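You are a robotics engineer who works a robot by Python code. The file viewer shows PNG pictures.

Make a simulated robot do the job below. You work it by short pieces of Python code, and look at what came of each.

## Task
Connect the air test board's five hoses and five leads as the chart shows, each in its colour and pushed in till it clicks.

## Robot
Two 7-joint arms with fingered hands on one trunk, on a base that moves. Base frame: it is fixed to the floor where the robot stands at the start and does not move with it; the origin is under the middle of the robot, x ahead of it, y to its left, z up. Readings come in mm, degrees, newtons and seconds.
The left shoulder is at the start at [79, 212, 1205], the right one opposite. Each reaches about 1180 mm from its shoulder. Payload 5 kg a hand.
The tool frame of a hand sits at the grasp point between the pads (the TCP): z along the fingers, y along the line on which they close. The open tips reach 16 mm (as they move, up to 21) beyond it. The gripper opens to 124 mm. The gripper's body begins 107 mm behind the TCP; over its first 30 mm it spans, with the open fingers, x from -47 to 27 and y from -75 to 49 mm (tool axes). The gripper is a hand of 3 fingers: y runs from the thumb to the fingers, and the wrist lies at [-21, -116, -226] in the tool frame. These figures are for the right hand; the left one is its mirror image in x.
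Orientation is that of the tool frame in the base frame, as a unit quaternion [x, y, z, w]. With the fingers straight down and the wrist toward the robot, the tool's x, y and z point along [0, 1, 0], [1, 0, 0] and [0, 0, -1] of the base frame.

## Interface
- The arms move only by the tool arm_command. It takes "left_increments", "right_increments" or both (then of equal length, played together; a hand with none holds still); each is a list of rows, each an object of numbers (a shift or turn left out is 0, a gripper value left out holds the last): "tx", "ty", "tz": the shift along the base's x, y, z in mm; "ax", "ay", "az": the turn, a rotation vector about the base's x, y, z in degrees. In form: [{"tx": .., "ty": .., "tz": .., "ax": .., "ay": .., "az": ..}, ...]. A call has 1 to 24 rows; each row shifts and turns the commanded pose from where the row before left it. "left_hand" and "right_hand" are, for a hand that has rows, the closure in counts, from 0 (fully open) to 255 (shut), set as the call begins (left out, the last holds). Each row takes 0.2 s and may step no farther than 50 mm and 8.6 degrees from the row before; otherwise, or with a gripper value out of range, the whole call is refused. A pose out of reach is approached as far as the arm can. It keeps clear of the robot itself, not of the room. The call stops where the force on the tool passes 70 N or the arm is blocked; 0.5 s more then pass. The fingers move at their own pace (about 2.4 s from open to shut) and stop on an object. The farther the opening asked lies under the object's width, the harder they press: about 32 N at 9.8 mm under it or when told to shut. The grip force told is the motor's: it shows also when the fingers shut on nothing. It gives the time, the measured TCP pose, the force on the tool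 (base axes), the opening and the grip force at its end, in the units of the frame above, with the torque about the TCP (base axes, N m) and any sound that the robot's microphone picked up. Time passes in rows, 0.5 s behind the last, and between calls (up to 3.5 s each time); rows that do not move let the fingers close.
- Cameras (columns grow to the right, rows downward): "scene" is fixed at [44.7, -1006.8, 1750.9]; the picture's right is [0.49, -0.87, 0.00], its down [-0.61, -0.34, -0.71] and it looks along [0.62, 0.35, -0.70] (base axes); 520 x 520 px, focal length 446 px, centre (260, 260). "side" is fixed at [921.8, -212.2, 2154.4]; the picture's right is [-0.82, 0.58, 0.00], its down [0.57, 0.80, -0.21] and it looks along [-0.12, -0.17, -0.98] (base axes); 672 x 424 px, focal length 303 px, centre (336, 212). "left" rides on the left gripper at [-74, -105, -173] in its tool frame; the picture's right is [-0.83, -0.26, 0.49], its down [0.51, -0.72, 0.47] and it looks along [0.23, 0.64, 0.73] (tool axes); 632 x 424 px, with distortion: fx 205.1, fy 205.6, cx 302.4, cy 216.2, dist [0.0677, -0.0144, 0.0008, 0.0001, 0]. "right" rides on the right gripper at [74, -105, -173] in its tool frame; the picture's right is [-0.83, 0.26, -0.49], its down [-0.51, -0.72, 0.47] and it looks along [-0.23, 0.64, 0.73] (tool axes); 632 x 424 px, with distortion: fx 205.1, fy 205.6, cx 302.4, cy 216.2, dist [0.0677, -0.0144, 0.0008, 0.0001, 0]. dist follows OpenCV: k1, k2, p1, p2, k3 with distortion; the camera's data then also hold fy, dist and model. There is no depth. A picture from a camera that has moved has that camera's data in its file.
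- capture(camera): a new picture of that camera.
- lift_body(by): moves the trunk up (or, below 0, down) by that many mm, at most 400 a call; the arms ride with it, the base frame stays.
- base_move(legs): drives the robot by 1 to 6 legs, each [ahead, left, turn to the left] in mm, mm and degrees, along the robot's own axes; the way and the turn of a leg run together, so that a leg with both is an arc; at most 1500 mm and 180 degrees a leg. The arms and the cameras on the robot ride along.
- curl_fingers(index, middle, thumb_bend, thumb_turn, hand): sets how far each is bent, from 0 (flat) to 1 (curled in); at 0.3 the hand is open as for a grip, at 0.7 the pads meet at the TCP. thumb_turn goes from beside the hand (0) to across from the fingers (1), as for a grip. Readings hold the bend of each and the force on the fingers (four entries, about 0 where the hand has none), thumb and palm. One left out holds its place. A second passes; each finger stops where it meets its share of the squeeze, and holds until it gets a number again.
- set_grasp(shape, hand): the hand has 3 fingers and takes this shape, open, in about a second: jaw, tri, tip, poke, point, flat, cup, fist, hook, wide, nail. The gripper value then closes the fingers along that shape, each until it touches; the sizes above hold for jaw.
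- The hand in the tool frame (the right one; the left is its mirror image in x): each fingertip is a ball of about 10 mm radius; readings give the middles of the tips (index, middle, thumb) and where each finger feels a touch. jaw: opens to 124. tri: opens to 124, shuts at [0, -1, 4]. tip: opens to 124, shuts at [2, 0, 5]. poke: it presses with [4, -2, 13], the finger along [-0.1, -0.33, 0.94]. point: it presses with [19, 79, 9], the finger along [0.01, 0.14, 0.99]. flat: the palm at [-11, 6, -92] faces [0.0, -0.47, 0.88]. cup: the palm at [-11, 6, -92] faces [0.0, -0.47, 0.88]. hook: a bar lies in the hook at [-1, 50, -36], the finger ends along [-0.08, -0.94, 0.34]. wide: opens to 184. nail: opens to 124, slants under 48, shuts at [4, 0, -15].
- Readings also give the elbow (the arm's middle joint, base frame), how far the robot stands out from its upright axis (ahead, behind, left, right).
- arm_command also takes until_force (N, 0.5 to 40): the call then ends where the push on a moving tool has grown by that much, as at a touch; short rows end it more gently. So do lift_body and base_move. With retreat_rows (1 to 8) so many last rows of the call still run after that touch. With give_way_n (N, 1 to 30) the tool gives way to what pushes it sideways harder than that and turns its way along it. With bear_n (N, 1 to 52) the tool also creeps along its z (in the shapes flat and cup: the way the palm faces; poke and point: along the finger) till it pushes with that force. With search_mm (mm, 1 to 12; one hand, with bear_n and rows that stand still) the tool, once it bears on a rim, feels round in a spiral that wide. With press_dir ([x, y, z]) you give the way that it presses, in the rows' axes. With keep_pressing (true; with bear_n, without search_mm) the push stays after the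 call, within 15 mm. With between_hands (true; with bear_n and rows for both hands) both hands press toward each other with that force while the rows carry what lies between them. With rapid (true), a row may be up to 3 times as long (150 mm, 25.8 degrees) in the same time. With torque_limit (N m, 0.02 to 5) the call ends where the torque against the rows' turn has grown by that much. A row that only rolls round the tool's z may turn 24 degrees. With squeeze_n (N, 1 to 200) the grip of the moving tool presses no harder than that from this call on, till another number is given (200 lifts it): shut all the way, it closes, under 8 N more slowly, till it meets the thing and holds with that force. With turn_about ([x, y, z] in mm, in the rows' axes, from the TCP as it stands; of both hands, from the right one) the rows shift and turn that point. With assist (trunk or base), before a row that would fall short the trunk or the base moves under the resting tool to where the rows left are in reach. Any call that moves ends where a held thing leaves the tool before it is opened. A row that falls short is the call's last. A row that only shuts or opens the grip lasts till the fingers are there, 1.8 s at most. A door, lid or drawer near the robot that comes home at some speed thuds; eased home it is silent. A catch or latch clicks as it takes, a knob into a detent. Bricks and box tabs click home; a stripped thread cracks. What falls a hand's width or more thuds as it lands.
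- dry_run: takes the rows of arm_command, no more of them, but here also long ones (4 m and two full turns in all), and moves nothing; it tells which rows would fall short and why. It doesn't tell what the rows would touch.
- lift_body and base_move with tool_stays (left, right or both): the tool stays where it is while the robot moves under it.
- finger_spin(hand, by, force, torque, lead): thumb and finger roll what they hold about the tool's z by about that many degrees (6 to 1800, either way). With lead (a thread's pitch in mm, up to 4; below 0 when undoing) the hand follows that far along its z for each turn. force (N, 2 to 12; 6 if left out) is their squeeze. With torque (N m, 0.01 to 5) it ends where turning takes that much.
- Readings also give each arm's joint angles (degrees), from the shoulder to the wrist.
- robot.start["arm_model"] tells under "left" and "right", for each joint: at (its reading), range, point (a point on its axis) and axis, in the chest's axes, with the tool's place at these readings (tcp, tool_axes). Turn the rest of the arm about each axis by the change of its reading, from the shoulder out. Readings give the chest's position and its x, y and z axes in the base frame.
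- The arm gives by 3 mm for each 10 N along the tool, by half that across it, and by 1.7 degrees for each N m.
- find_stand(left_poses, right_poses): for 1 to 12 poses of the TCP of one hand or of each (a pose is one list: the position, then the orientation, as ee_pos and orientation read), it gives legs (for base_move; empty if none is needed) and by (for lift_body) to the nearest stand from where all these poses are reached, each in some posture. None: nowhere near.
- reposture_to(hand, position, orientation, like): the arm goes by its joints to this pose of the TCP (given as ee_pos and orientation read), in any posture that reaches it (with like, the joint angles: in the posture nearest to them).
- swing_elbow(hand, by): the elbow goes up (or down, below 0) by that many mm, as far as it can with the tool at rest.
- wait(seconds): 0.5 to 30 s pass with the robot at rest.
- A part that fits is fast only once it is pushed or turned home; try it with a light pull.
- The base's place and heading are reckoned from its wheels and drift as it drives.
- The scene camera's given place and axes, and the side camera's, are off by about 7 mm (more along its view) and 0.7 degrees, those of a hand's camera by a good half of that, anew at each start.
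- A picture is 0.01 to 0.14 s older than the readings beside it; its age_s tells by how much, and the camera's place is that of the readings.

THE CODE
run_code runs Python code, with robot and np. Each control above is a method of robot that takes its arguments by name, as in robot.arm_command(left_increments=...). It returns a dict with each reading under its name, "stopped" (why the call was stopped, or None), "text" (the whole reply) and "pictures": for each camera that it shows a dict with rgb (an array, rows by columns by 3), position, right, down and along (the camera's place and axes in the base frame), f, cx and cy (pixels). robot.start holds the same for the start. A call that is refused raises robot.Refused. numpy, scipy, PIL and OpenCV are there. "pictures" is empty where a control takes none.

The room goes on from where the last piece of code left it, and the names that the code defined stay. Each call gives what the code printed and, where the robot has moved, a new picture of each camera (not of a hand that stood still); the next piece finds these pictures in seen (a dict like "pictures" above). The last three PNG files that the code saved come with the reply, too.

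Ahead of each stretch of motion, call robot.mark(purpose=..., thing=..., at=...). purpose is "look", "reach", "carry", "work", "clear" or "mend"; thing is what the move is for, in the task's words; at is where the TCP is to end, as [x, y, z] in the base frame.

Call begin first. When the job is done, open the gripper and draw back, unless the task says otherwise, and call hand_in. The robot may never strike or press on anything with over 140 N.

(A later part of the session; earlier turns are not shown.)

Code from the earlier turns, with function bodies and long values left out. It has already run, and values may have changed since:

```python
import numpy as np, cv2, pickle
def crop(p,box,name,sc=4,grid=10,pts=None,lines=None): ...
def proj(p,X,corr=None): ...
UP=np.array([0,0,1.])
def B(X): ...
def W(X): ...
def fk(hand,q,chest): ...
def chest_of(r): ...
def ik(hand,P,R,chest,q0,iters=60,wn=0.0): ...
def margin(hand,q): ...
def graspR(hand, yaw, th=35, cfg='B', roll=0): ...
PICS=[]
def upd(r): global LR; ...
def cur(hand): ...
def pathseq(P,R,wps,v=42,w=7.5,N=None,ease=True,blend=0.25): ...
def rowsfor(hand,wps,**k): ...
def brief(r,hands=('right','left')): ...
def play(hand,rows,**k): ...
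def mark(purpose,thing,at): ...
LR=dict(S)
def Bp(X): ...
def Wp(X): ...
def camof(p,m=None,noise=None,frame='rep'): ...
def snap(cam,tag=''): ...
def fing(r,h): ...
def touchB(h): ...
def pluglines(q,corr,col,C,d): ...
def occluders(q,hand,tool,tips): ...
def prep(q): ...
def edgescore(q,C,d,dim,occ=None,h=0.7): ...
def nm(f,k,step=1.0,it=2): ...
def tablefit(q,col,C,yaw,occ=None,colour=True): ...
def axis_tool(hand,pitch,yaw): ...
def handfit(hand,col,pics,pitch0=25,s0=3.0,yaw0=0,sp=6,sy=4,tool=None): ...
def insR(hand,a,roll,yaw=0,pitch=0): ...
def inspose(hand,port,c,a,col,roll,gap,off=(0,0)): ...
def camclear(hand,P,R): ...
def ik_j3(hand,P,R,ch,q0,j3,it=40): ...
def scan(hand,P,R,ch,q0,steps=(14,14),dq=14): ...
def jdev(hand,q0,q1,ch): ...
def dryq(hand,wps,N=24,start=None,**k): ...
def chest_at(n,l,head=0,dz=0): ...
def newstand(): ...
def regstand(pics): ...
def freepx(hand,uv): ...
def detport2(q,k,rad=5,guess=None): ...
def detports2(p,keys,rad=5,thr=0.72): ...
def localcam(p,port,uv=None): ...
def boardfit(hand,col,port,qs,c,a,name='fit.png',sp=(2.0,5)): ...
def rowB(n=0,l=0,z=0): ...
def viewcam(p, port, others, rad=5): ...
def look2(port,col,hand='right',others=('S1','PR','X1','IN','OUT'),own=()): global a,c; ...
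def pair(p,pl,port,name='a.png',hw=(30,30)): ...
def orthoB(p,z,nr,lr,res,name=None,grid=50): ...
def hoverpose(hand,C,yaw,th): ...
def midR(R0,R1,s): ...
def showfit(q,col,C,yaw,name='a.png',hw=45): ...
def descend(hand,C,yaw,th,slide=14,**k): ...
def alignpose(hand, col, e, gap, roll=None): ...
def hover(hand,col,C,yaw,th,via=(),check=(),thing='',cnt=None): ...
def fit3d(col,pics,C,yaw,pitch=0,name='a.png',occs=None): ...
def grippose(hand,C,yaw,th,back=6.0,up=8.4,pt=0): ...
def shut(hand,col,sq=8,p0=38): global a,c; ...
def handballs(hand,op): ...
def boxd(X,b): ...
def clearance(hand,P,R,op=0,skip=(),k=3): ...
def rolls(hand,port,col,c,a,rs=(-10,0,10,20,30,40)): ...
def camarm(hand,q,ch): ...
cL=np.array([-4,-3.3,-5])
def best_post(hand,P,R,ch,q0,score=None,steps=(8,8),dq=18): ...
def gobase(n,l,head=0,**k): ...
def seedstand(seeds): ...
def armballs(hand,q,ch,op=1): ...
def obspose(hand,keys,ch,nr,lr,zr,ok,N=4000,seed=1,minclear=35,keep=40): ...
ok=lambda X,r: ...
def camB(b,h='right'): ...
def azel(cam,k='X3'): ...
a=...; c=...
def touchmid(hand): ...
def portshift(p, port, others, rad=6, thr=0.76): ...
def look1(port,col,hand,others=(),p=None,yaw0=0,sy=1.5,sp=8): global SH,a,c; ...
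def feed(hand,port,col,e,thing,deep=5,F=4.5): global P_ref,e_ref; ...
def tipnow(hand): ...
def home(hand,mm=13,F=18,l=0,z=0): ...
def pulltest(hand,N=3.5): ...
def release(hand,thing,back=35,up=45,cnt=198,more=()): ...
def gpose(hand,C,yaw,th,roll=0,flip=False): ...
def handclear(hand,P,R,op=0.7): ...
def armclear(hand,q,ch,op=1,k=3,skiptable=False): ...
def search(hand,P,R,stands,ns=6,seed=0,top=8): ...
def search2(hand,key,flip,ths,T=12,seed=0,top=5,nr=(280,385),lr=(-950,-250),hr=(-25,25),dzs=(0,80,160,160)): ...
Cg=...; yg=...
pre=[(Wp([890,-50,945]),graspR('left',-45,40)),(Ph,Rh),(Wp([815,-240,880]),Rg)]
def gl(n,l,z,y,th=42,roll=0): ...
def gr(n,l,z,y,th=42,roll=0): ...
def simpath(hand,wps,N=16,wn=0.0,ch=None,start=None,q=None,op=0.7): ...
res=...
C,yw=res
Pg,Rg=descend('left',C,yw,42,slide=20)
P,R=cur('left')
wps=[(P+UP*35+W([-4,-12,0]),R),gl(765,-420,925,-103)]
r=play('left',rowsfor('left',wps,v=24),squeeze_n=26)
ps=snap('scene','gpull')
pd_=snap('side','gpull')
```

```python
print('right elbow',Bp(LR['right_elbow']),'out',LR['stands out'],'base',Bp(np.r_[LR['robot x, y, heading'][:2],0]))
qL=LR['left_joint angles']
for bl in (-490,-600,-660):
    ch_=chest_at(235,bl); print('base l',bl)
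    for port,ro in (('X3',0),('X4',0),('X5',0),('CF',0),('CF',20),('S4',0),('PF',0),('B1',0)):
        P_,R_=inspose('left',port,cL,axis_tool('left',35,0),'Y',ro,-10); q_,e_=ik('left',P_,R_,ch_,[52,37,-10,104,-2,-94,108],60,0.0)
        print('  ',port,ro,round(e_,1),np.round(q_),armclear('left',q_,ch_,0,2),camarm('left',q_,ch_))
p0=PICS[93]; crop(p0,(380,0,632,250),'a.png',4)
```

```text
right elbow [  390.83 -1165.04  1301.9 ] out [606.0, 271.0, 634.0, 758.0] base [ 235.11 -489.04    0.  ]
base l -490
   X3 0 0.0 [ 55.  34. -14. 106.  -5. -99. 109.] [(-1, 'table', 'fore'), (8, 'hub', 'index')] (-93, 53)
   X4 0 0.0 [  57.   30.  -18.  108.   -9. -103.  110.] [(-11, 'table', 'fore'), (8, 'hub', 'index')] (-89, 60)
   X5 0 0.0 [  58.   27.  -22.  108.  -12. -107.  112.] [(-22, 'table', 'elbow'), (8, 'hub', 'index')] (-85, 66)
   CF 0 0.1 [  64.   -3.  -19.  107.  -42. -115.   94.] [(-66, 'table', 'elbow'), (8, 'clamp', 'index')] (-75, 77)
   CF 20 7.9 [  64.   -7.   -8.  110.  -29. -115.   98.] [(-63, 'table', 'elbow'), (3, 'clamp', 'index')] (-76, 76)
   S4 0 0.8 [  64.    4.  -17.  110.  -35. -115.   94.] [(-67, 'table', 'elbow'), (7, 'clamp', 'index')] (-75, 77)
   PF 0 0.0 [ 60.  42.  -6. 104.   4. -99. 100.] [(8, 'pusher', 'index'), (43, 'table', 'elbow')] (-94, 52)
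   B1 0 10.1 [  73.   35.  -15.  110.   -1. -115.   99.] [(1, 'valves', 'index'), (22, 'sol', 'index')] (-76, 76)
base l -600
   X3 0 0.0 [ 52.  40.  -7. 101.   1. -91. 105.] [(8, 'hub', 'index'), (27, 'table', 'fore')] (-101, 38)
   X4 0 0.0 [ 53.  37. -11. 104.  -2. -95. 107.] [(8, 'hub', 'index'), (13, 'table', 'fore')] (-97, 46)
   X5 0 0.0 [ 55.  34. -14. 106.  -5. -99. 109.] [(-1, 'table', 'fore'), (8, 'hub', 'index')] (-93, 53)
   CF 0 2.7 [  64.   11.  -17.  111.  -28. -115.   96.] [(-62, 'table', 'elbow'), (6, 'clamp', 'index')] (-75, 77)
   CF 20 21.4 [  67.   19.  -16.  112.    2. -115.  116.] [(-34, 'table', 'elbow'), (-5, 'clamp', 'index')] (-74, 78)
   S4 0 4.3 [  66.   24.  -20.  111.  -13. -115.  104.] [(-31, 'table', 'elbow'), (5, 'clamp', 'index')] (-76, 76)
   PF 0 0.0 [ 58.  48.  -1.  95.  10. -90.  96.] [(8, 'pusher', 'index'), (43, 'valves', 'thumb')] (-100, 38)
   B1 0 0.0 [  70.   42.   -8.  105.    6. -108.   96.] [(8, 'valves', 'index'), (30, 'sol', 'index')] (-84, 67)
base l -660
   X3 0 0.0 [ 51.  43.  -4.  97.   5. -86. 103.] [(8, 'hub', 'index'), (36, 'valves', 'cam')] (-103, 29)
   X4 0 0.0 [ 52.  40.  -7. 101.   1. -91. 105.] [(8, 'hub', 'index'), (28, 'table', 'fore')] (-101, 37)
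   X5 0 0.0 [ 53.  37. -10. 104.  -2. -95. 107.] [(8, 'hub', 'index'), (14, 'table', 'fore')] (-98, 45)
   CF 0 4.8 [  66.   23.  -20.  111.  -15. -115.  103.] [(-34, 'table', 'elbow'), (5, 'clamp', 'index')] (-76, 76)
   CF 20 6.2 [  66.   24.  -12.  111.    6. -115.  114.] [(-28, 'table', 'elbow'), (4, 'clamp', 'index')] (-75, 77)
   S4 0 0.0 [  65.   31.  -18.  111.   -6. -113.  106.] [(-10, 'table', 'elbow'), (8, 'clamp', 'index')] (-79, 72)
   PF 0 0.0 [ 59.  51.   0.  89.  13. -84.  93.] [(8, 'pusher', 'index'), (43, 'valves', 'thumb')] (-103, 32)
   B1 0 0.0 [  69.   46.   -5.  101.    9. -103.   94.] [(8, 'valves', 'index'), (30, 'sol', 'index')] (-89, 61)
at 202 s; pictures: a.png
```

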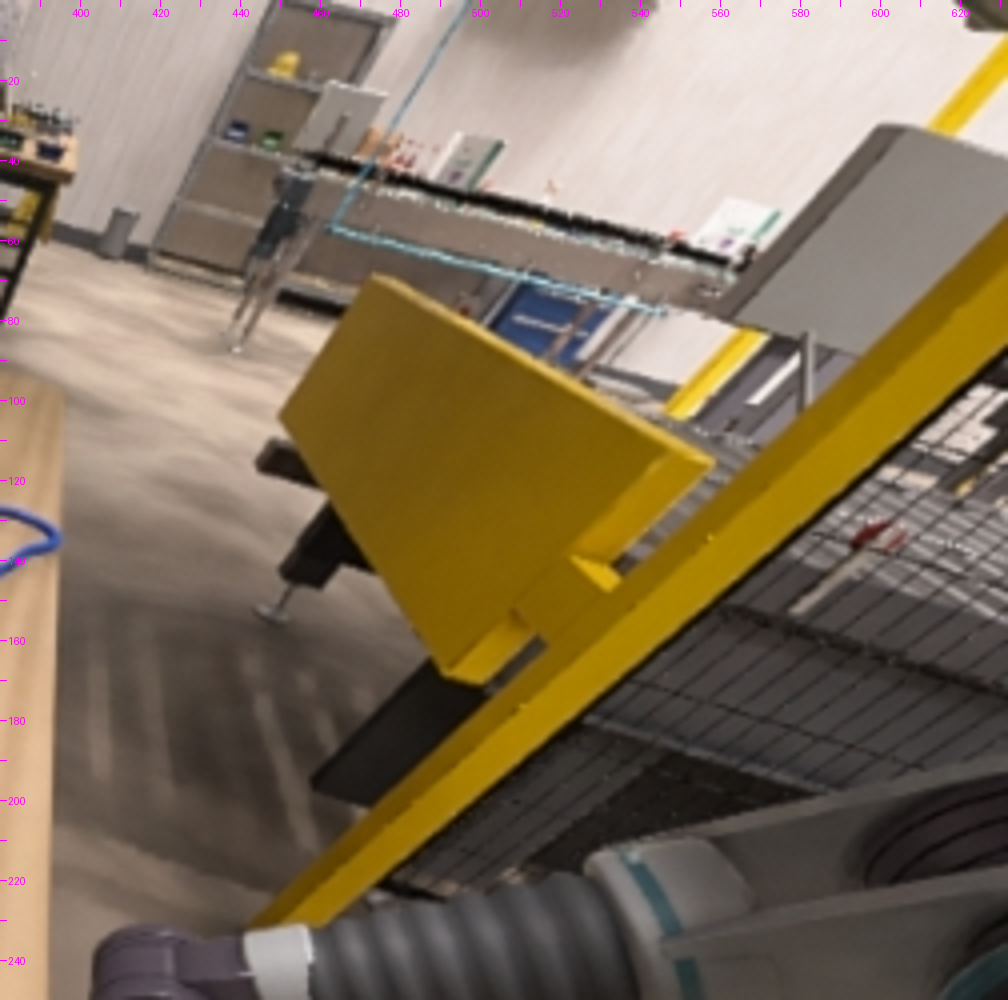

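```python
def evalins(hand,port,ro,st,q0,pitch=35,col='Y'):
    ch_=chest_at(*st); P_,R_=inspose(hand,port,cL*([1,1,1] if hand=='left' else [-1,1,1]),axis_tool(hand,pitch,0),col,ro,-10); q_,e_=ik(hand,P_,R_,ch_,q0,50,0.0)
    def sc(q):
        cl=[c_ for c_ in armclear(hand,q,ch_,0,12) if c_[2] not in ('index','thumb','middle','cam','palm')]; return min(cl[0][0]/2.5,margin(hand,q))
    s_,q2,el=best_post(hand,P_,R_,ch_,q_,sc,(6,6),14); return round(s_),np.round(q2).tolist(),np.round(el).tolist()
for st in ((235,-490,0,160),(235,-660,0,0),(235,-660,0,160),(150,-660,0,160),(235,-800,0,160),(360,-660,0,160)):
    print(st)
    for port,ro in (('X3',0),('X5',0),('S4',0),('CF',0),('CF',20),('B1',0)):
        print('   ',port,ro,evalins('left',port,ro,st,[52,37,-10,104,-2,-94,108]))
```

```text
(235, -490, 0, 160)
    X3 0 (35, [44.0, 16.0, -2.0, 96.0, -22.0, -80.0, 102.0], [462.0, -143.0, 930.0])
    X5 0 (26, [47.0, 18.0, -16.0, 98.0, -24.0, -89.0, 113.0], [479.0, -142.0, 936.0])
    S4 0 (18, [50.0, -2.0, -12.0, 104.0, -41.0, -97.0, 99.0], [513.0, -299.0, 930.0])
    CF 0 (10, [50.0, -13.0, -10.0, 101.0, -51.0, -93.0, 97.0], [503.0, -389.0, 940.0])
    CF 20 (14, [51.0, -9.0, -6.0, 105.0, -30.0, -98.0, 102.0], [516.0, -358.0, 939.0])
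    B1 0 (21, [57.0, 5.0, 10.0, 108.0, -31.0, -94.0, 77.0], [560.0, -231.0, 957.0])
(235, -660, 0, 0)
    X3 0 (37, [74.0, 68.0, -50.0, 97.0, 25.0, -78.0, 132.0], [471.0, -14.0, 1074.0])
    X5 0 (26, [77.0, 62.0, -54.0, 104.0, 22.0, -89.0, 137.0], [510.0, -38.0, 1051.0])
    S4 0 (8, [89.0, 54.0, -58.0, 111.0, 25.0, -107.0, 138.0], [583.0, -78.0, 1065.0])
    CF 0 (1, [88.0, 47.0, -56.0, 111.0, 21.0, -114.0, 139.0], [619.0, -119.0, 1036.0])
    CF 20 (12, [85.0, 51.0, -48.0, 111.0, 38.0, -103.0, 146.0], [589.0, -92.0, 1041.0])
    B1 0 (23, [91.0, 70.0, -49.0, 101.0, 35.0, -92.0, 121.0], [492.0, -8.0, 1134.0])
(235, -660, 0, 160)
    X3 0 (45, [45.0, 25.0, 8.0, 87.0, -11.0, -70.0, 95.0], [463.0, -239.0, 960.0])
    X5 0 (38, [44.0, 20.0, 2.0, 94.0, -18.0, -77.0, 99.0], [460.0, -286.0, 939.0])
    S4 0 (24, [49.0, 8.0, 1.0, 105.0, -29.0, -90.0, 92.0], [503.0, -382.0, 930.0])
    CF 0 (10, [50.0, -11.0, 9.0, 105.0, -45.0, -82.0, 82.0], [508.0, -532.0, 936.0])
    CF 20 (22, [73.0, 50.0, -52.0, 106.0, 28.0, -91.0, 150.0], [555.0, -100.0, 1140.0])
    B1 0 (33, [76.0, 68.0, -50.0, 99.0, 27.0, -82.0, 130.0], [474.0, -12.0, 1245.0])
(150, -660, 0, 160)
    X3 0 (49, [57.0, 29.0, -4.0, 71.0, -10.0, -66.0, 101.0], [452.0, -219.0, 1009.0])
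    X5 0 (41, [56.0, 24.0, -8.0, 79.0, -15.0, -74.0, 107.0], [451.0, -259.0, 985.0])
    S4 0 (24, [58.0, 6.0, 1.0, 90.0, -31.0, -85.0, 93.0], [486.0, -395.0, 965.0])
    CF 0 (10, [59.0, -11.0, 11.0, 91.0, -47.0, -78.0, 85.0], [490.0, -532.0, 973.0])
    CF 20 (27, [76.0, 41.0, -48.0, 92.0, 25.0, -88.0, 141.0], [517.0, -154.0, 1121.0])
    B1 0 (37, [88.0, 60.0, -59.0, 85.0, 27.0, -78.0, 127.0], [463.0, -48.0, 1243.0])
(235, -800, 0, 160)
    X3 0 (57, [50.0, 50.0, -13.0, 72.0, 10.0, -58.0, 109.0], [453.0, -227.0, 1081.0])
    X5 0 (48, [46.0, 27.0, 9.0, 84.0, -10.0, -67.0, 93.0], [465.0, -368.0, 967.0])
    S4 0 (24, [54.0, 1.0, 24.0, 100.0, -30.0, -76.0, 71.0], [539.0, -565.0, 943.0])
    CF 0 (10, [52.0, -3.0, 19.0, 103.0, -34.0, -79.0, 74.0], [528.0, -600.0, 937.0])
    CF 20 (28, [57.0, 51.0, -26.0, 101.0, 27.0, -85.0, 131.0], [484.0, -226.0, 1101.0])
    B1 0 (48, [76.0, 73.0, -48.0, 86.0, 33.0, -67.0, 121.0], [448.0, -137.0, 1268.0])
(360, -660, 0, 160)
    X3 0 (40, [28.0, 58.0, -13.0, 104.0, 7.0, -73.0, 131.0], [465.0, -44.0, 1107.0])
    X5 0 (33, [29.0, 22.0, 6.0, 111.0, -15.0, -80.0, 101.0], [464.0, -261.0, 924.0])
    S4 0 (16, [36.0, 19.0, -4.0, 123.0, -22.0, -99.0, 100.0], [521.0, -296.0, 918.0])
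    CF 0 (10, [36.0, -9.0, 5.0, 123.0, -42.0, -88.0, 80.0], [528.0, -522.0, 900.0])
    CF 20 (17, [59.0, 57.0, -44.0, 124.0, 26.0, -96.0, 155.0], [597.0, -59.0, 1133.0])
    B1 0 (27, [46.0, 82.0, -26.0, 117.0, 29.0, -82.0, 138.0], [492.0, 24.0, 1292.0])
at 202 s; pictures: none, as the robot has not moved
```

```python
mark('carry','green lead, drawn out of the pile',cur('left')[0]+W([-10,-176,0]))
r=gobase(225,-665,0,until_force=6); fing(r,'left')
ps=snap('scene','gpull2'); pd_=snap('side','gpull2'); pl=snap('left','gpull2'); crop(ps,(130,140,290,320),'a.png',6); orthoB(pd_,827,(600,1080),(-700,300),0.9,'b.png')
```

```text
stopped: None | t 205.7
  right B [ 722.57 -928.66 1158.8 ] F [0.53 0.3  0.6 ] open 29.2 grip 0.1 q [0.2, 101.0, 57.5, 142.7, 88.6, -74.9, 61.1] el [  385. -1350.  1302.]
  left B [ 760.06 -605.92  924.5 ] F [ 0.24  0.51 -0.9 ] open 4.6 grip 11.7 q [42.2, 44.8, -18.2, 137.3, 60.0, -66.8, 52.6] el [ 411. -136.  873.]
   ['left_touch: [[0.1, 4.1, -5.4], -, [-0.7, -10.4, -7.4]]']
base at [ 221.18 -666.53    0.  ] -19.6
  tips [[-5.4, 10.8, -13.4], [13.1, -2.9, -70.8], [-3.3, -16.7, -16.0]] ff [11.1, 0.1, 0.0, 0.1, 11.1, 0.0] bend [0.74, 1.0, 0.5, 1.0] mom [ 0.02  0.01 -0.01]
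at 206 s; pictures: scene, right, left, side, a.png, b.png
```

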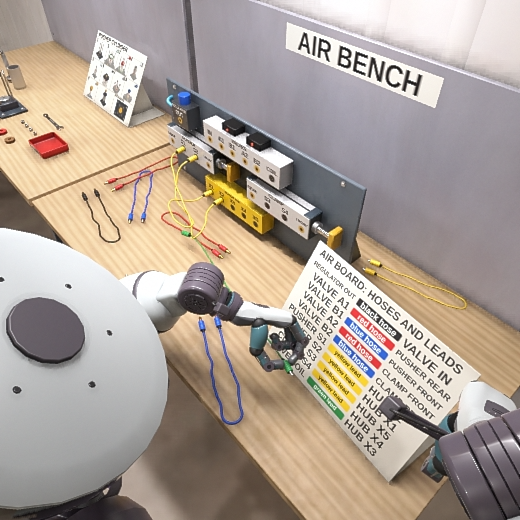

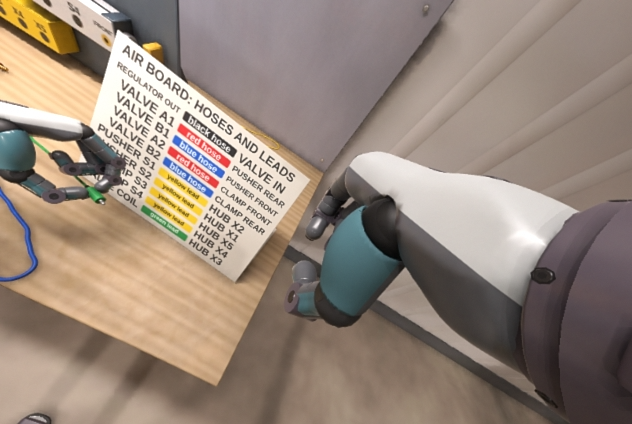

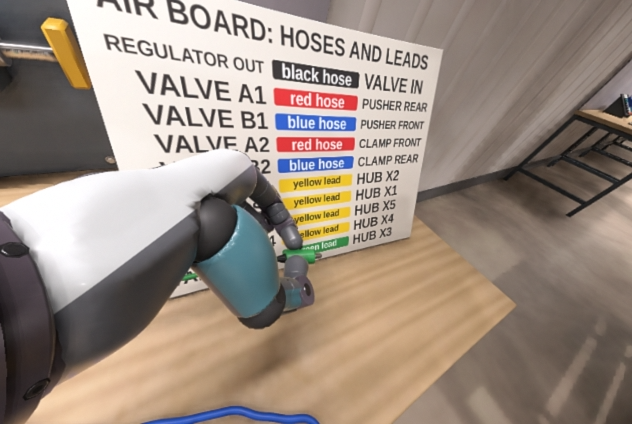

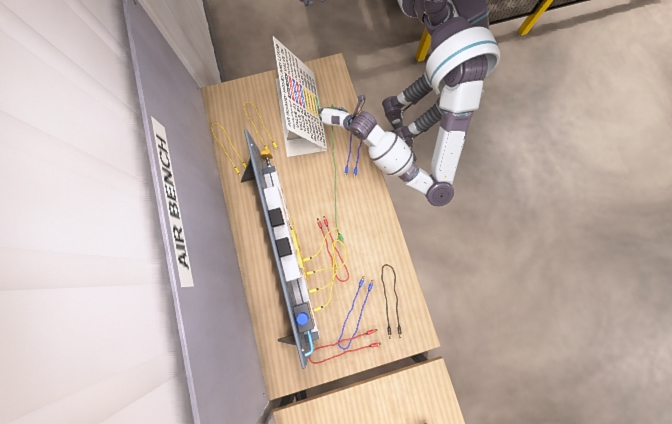

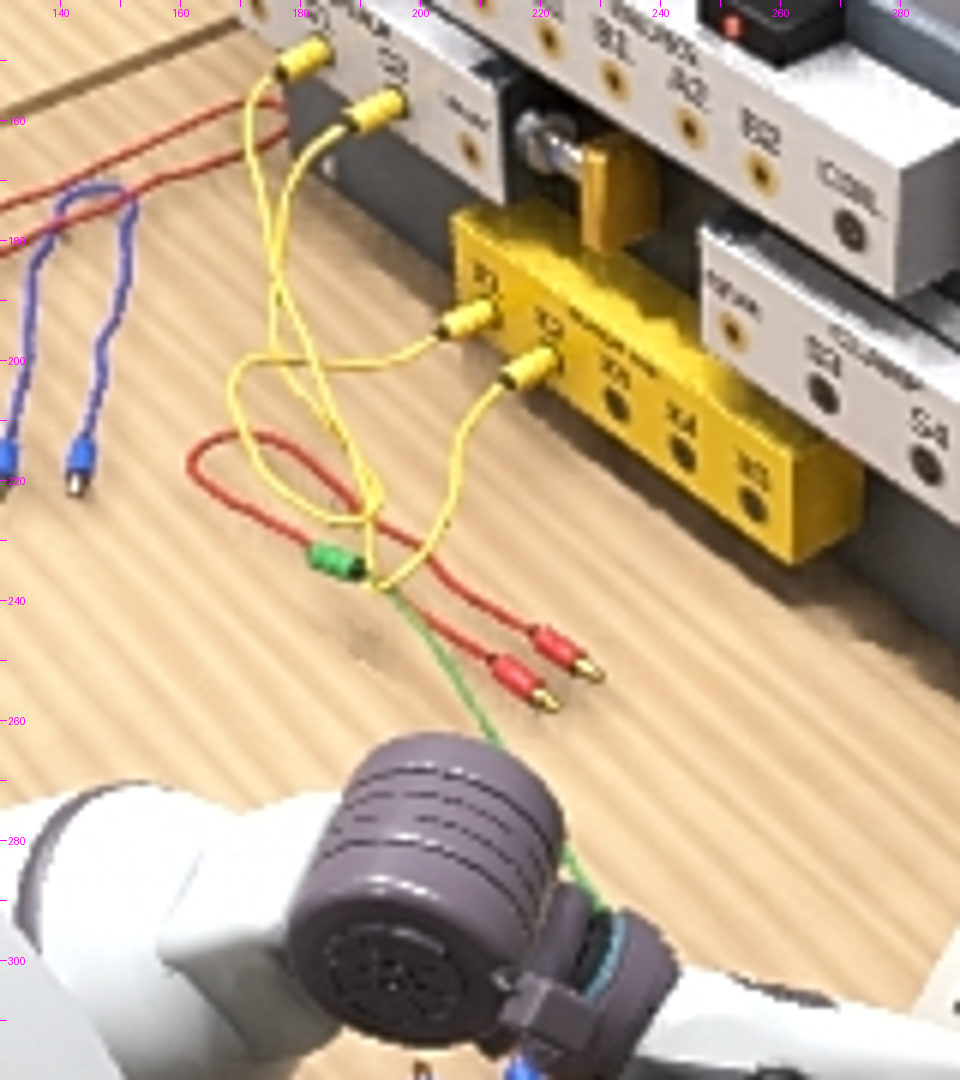

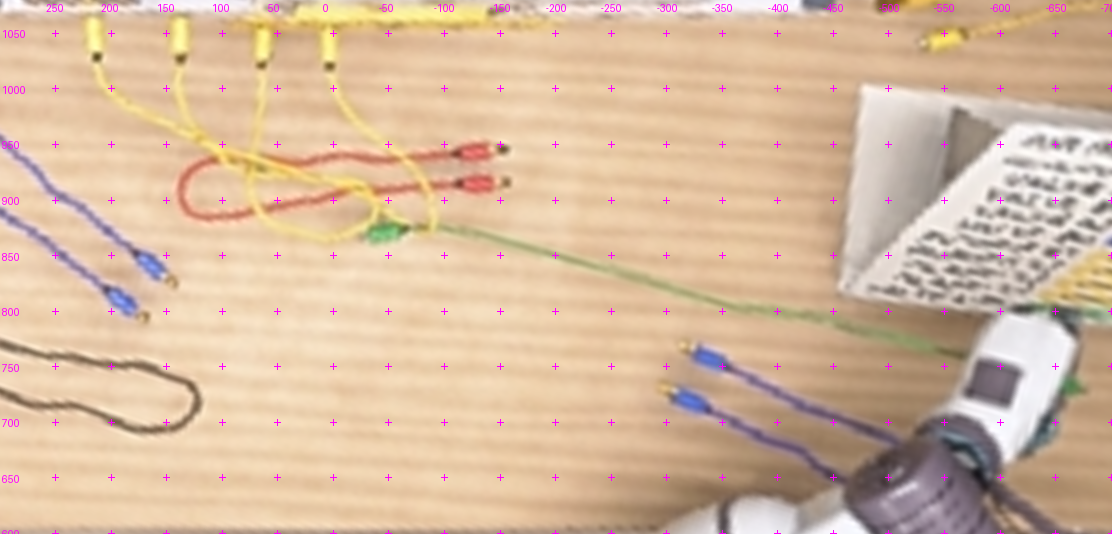

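```python
P,R=cur('left'); wps=[(P+W([-25,-85,8]),R)]
o=simpath('left',wps,N=4); print(dryq('left',wps,N=4))
mark('carry','green lead, drawn out of the pile',wps[-1][0])
r=play('left',rowsfor('left',wps,v=12,ease=False),until_force=4); fing(r,'left')
ps=snap('scene','gpull3'); pd_=snap('side','gpull3'); crop(ps,(130,140,290,320),'a.png',6); orthoB(pd_,827,(600,1080),(-700,300),0.9,'b.png')
```

```text
worst ((43, 'table', 'fore310'), array([ 730., -684.,  932.]), array([ 47.,  35., -28., 141.,  47., -74.,  61.]), np.float64(0.0), array([ 452., -193.,  835.]))
  end ((43, 'table', 'fore310'), array([ 730., -684.,  932.]), array([ 47.,  35., -28., 141.,  47., -74.,  61.]), np.float64(0.0), array([ 452., -193.,  835.])) max err 0.0
every row is in reach
stopped: None | t 209.7
  left B [ 736.34 -691.57  934.4 ] F [0.17 0.7  0.4 ] open 4.0 grip 11.4 q [47.4, 35.4, -28.0, 141.0, 47.7, -74.4, 61.3] el [ 459. -201.  836.]
   ['left_touch: [[-1.0, 3.9, -5.8], -, [-0.4, -9.6, -6.5]]', "left joints allow a turn about the tool's z of: [240.0, -100.0]"]
  tips [[-5.4, 10.8, -13.4], [13.1, -2.9, -70.8], [-3.2, -17.9, -15.0]] ff [10.8, 0.0, 0.1, 0.1, 10.7, 0.0] bend [0.74, 1.0, 0.5, 1.0] mom [-0.01 -0.03 -0.01]
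at 210 s; pictures: scene, left, side, a.png, b.png
```

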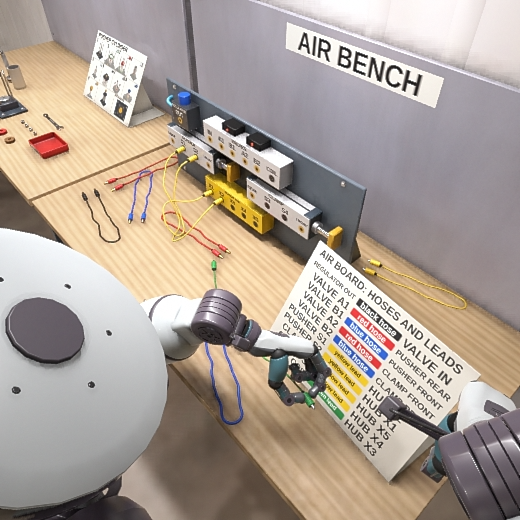

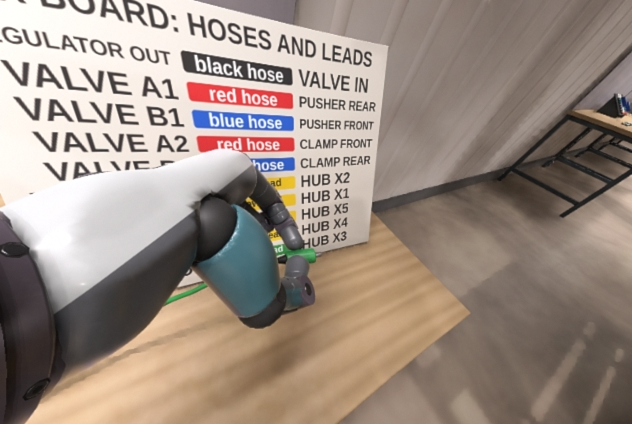

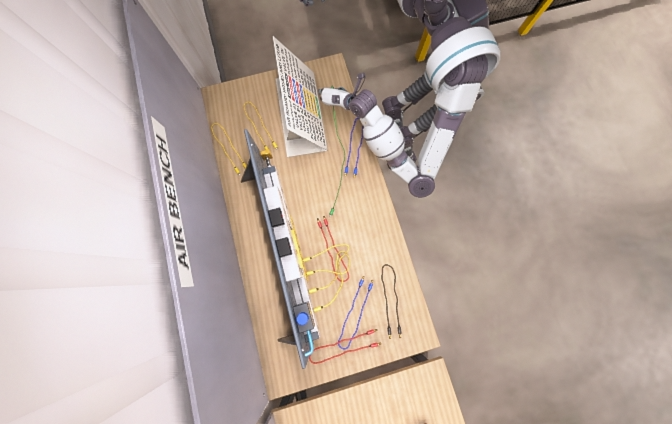

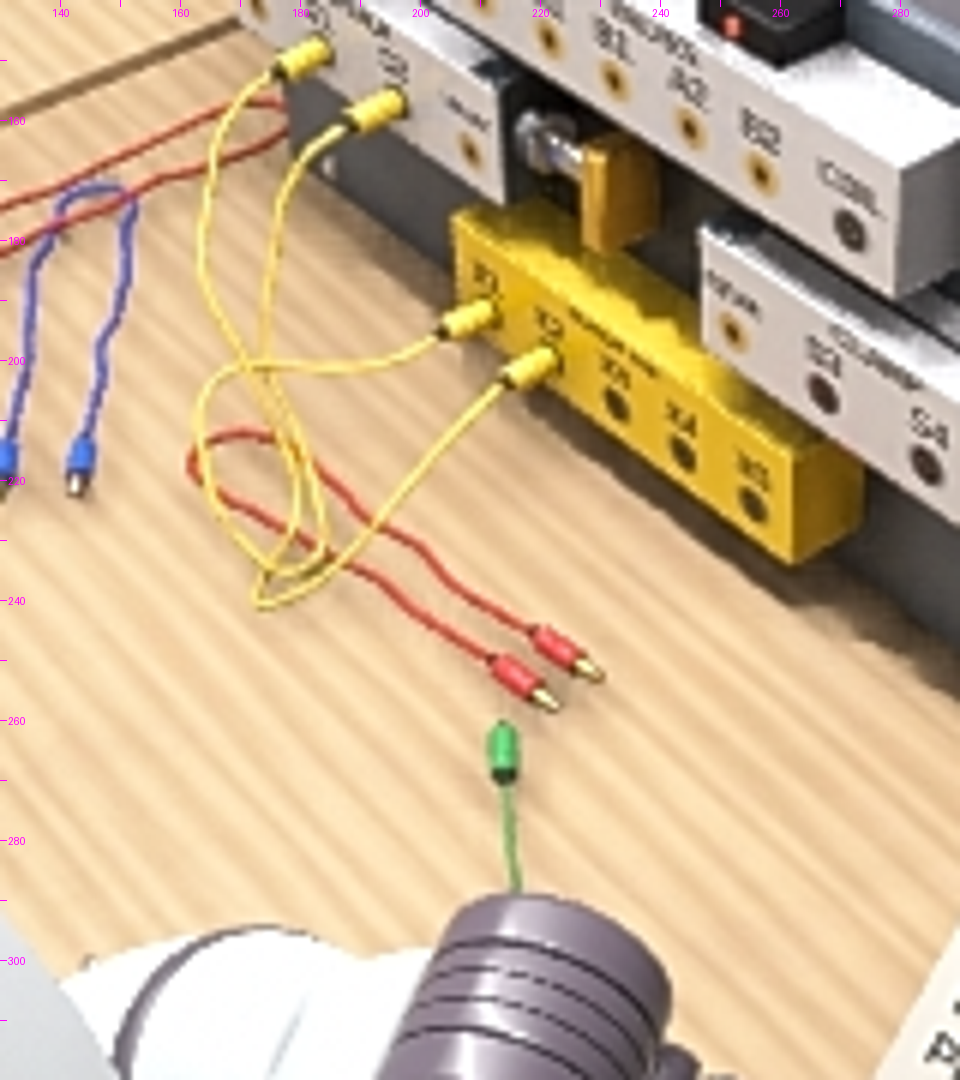

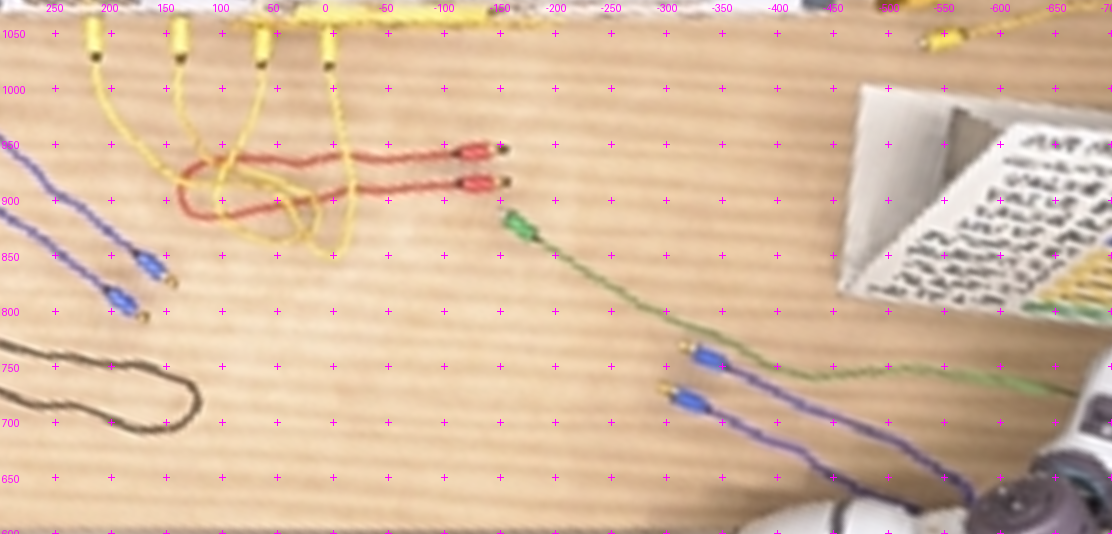

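```python
p=snap('left','gfree'); c,a=handfit('left','G',[p],pitch0=38,s0=3,sp=12,sy=3)
pr=snap('right','gfree'); q=camof(pr); P,R=cur('left'); u=proj(q,P); print(u); crop(pr,(u[0]-50,u[1]-50,u[0]+50,u[1]+50),'a.png',8,lines=pluglines(q,None,'G',P+R@c,R@a))
crop(p,(260,220,340,290),'b.png',10)
```

```text
in hand: centre [-4.18 -3.98 -4.41] pitch 37.1 yaw -1.2 s 3.6 dy,de [-0.65 -0.79] camoff [] score 144
[134.76 228.59]
at 210 s; pictures: fit.png, a.png, b.png
```

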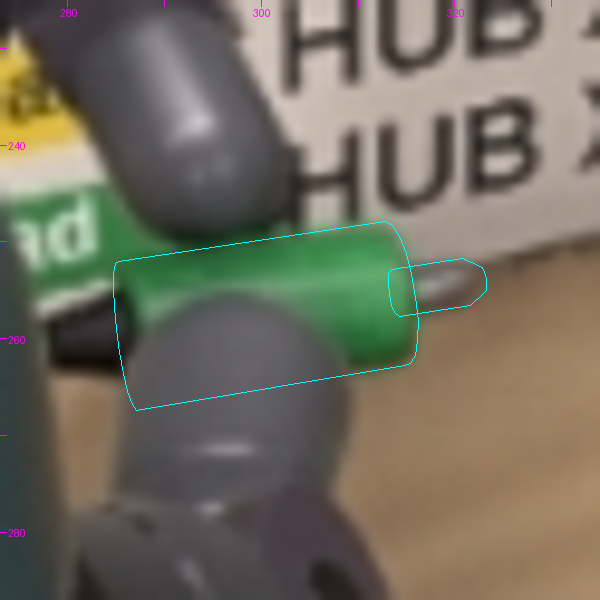

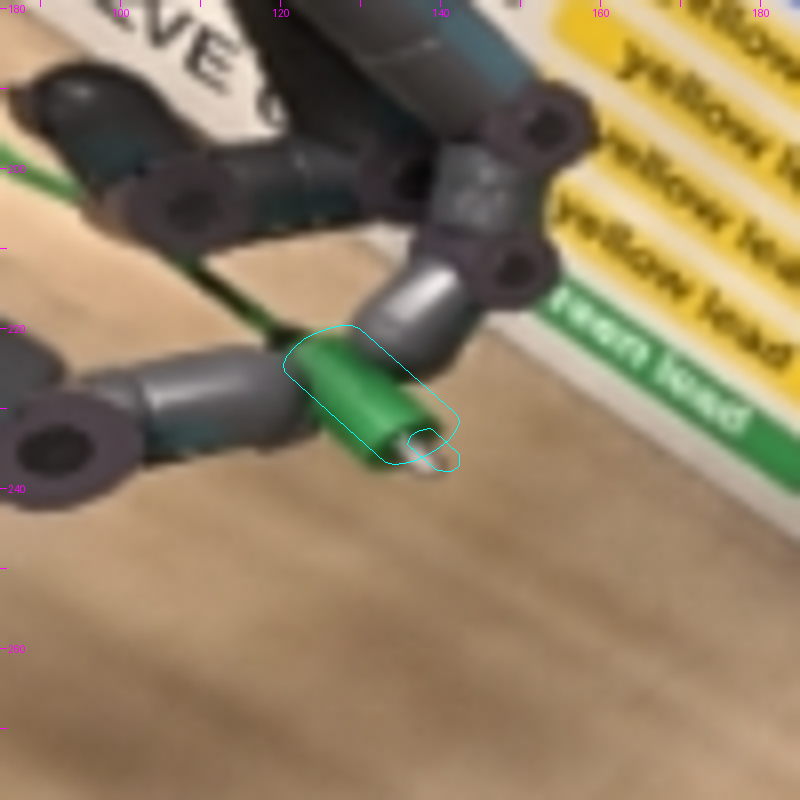

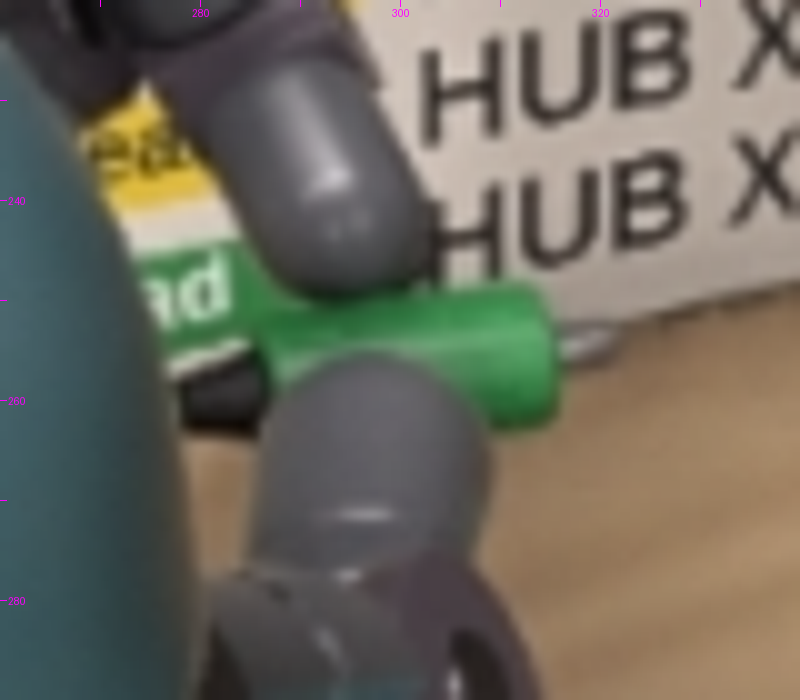

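```python
mark('carry','green lead to hub X3',Wp([675,60,1385]))
r=upd(robot.lift_body(by=158)); brief(r); print(r['trunk travel left (down, up)'])
wps=[gl(800,-480,1220,-100,48),gl(790,-200,1330,-90,60),gl(678,60,1385,-75,70)]
t=dryq('left',wps+[gl(700,-50,1230,-55,58),gl(800,-70,1030,-25,45),gl(950,-45,900,0,36)]); print(t); o=simpath('left',wps)
if 'every' in t:
    r=play('left',rowsfor('left',wps,v=42)); fing(r,'left')
    ps=snap('scene','gtop'); pd_=snap('side','gtop'); crop(ps,(60,140,260,320),'a.png',5); orthoB(pd_,827,(550,1080),(-500,300),0.8,'b.png')
```

```text
stopped: None | t 212.2
  right B [ 724.49 -929.56 1315.6 ] F [0.72 0.37 1.1 ] open 29.2 grip 0.0 q [-1.8, 119.1, 24.0, 135.0, 89.7, -51.6, 60.4] el [  311. -1299.  1608.]
  left B [ 737.3 -690.7 1089.4] F [ 0.87 -0.64  0.7 ] open 4.0 grip 11.8 q [32.5, 36.4, -31.8, 131.1, 51.2, -68.5, 58.4] el [ 425. -198. 1025.]
   ['left_touch: [[-0.5, 3.7, -5.1], -, [-0.8, -9.8, -7.1]]']
[-559.0, 5.0]
every row is in reach
  worst ((138, 'chart', 'index'), array([ 747., -641., 1117.]), array([ 33.,  40., -27., 130.,  59., -68.,  57.]), np.float64(0.0), array([ 418., -158., 1048.]))
  end ((409, 'knob', 'index'), array([ 678.,   60., 1385.]), array([  9.,  64.,  53.,  79., 113., -91.,  28.]), np.float64(0.0), array([ 254.,  -15., 1187.])) max err 0.0
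stopped: None | t 217.3
  left B [ 681.03   52.91 1387.7 ] F [-0.09 -0.03 -1.8 ] open 3.6 grip 11.3 q [12.1, 62.5, 52.0, 79.0, 110.5, -92.5, 28.5] el [ 267.  -30. 1184.]
   ['left_touch: [[-5.3, 5.2, -5.4], -, [-4.0, -10.1, -6.6]]', "left joints allow a turn about the tool's z of: [90.0, -80.0]"]
  tips [[-10.5, 9.8, -12.6], [13.4, -2.1, -71.2], [-3.2, -16.7, -15.9]] ff [14.4, 0.1, 0.0, 0.1, 14.1, 0.0] bend [0.75, 1.0, 0.5, 1.0] mom [-0.    0.01  0.  ]
at 217 s; pictures: scene, right, left, side, a.png, b.png
```

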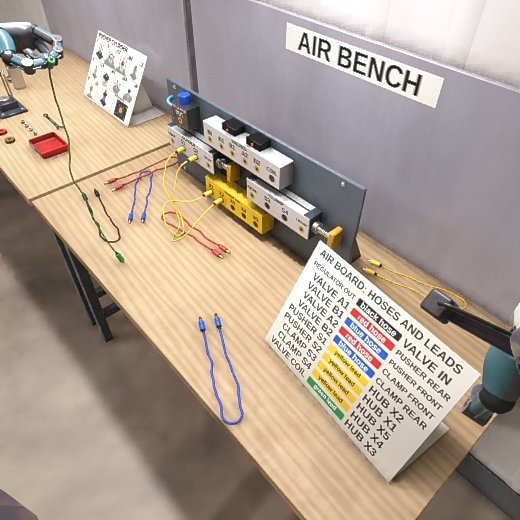

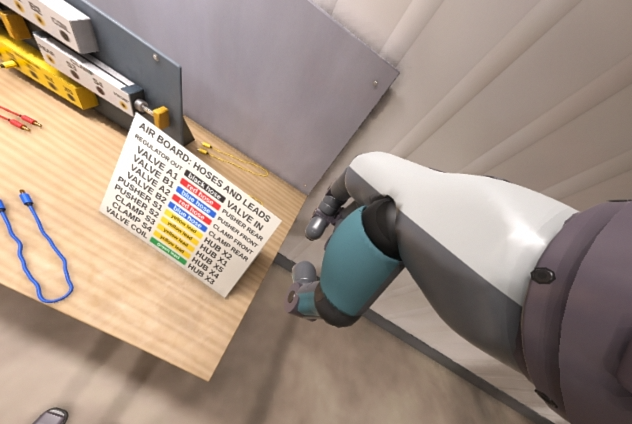

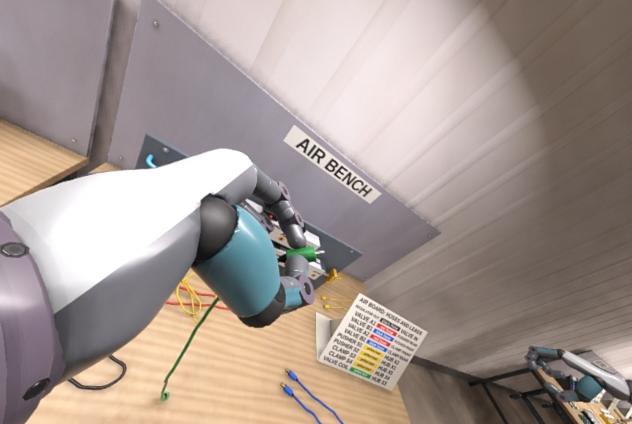

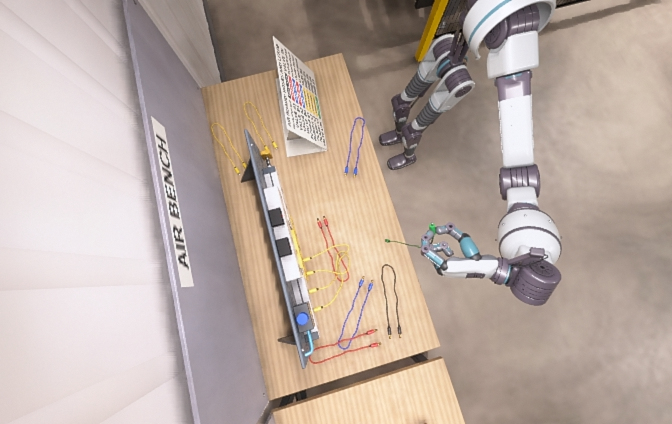

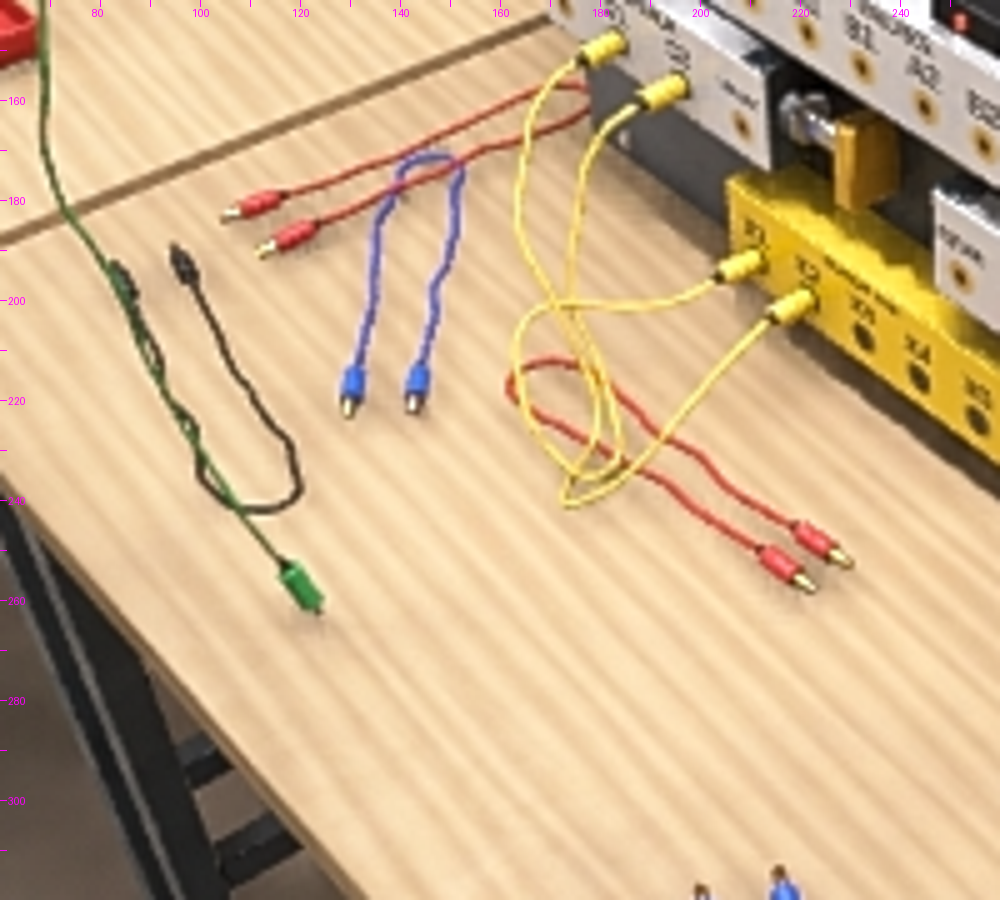

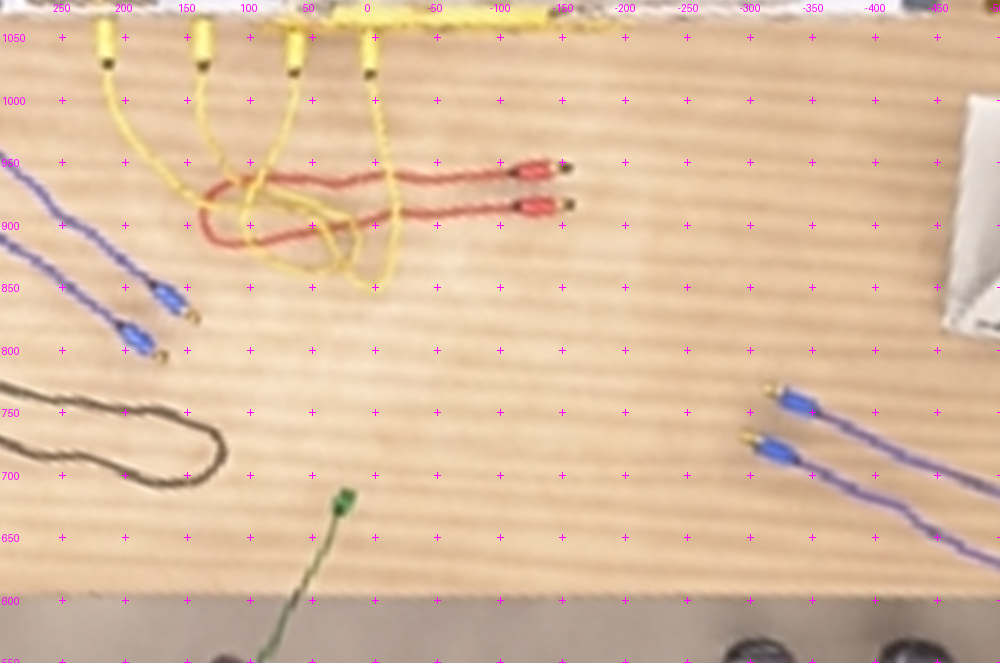

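```python
p=snap('left','gtop'); c,a=handfit('left','G',[p],pitch0=30,s0=3,sp=12,sy=3)
wps=[gl(728,-100,1376,-65,68),gl(760,-135,1250,-50,58),gl(840,-105,1060,-25,44),gl(940,-48,925,0,34)]
t=dryq('left',wps+[gl(1040,-48,875,0,34)]); print(t); o=simpath('left',wps+[gl(1040,-48,875,0,34)])
if 'every' in t:
    r=play('left',rowsfor('left',wps,v=36)); fing(r,'left')
    pd_=snap('side','glaid'); pl=snap('left','st4'); pr=snap('right','st4'); regstand([pl]); orthoB(pd_,827,(550,1080),(-500,300),0.8,'b.png')
    c,a=handfit('left','G',[pl],pitch0=30,s0=3,sp=12,sy=3)
```

```text
in hand: centre [-4.8  -3.69 -6.64] pitch 24.3 yaw 5.5 s 0.7 dy,de [-0.6  -0.37] camoff [] score 225
every row is in reach
  worst ((4, 'hub', 'index'), array([1040.,  -48.,  875.]), array([ 36.,  29.,  -5.,  69.,  -9., -65., 101.]), np.float64(0.0), array([ 459., -229., 1022.]))
  end ((4, 'hub', 'index'), array([1040.,  -48.,  875.]), array([ 36.,  29.,  -5.,  69.,  -9., -65., 101.]), np.float64(0.0), array([ 459., -229., 1022.])) max err 0.0
stopped: None | t 223.3
  left B [944.69 -55.35 924.1 ] F [-0.16  0.15 -0.7 ] open 1.9 grip 11.1 q [22.9, 31.5, 4.1, 91.4, -5.6, -75.7, 97.4] el [ 371. -212.  992.]
   ['left_touch: [[-1.7, 4.5, -7.0], -, [1.5, -9.5, -5.2]]', "left joints allow a turn about the tool's z of: [360.0, -170.0]"]
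  tips [[-8.2, 9.7, -14.0], [12.5, -1.6, -72.1], [-3.3, -17.1, -14.8]] ff [17.1, 0.0, 0.0, 0.0, 16.7, 0.1] bend [0.75, 1.0, 0.5, 1.0] mom [-0.01 -0.   -0.02]
stand [-20.16  -7.08   5.54] rms px 0.2964215491362432 [9]
in hand: centre [-5.57 -3.93 -4.98] pitch 22.5 yaw -0.6 s 3.1 dy,de [-0.49 -1.35] camoff [] score 332
at 223 s; pictures: scene, left, side, b.png, fit.png
```

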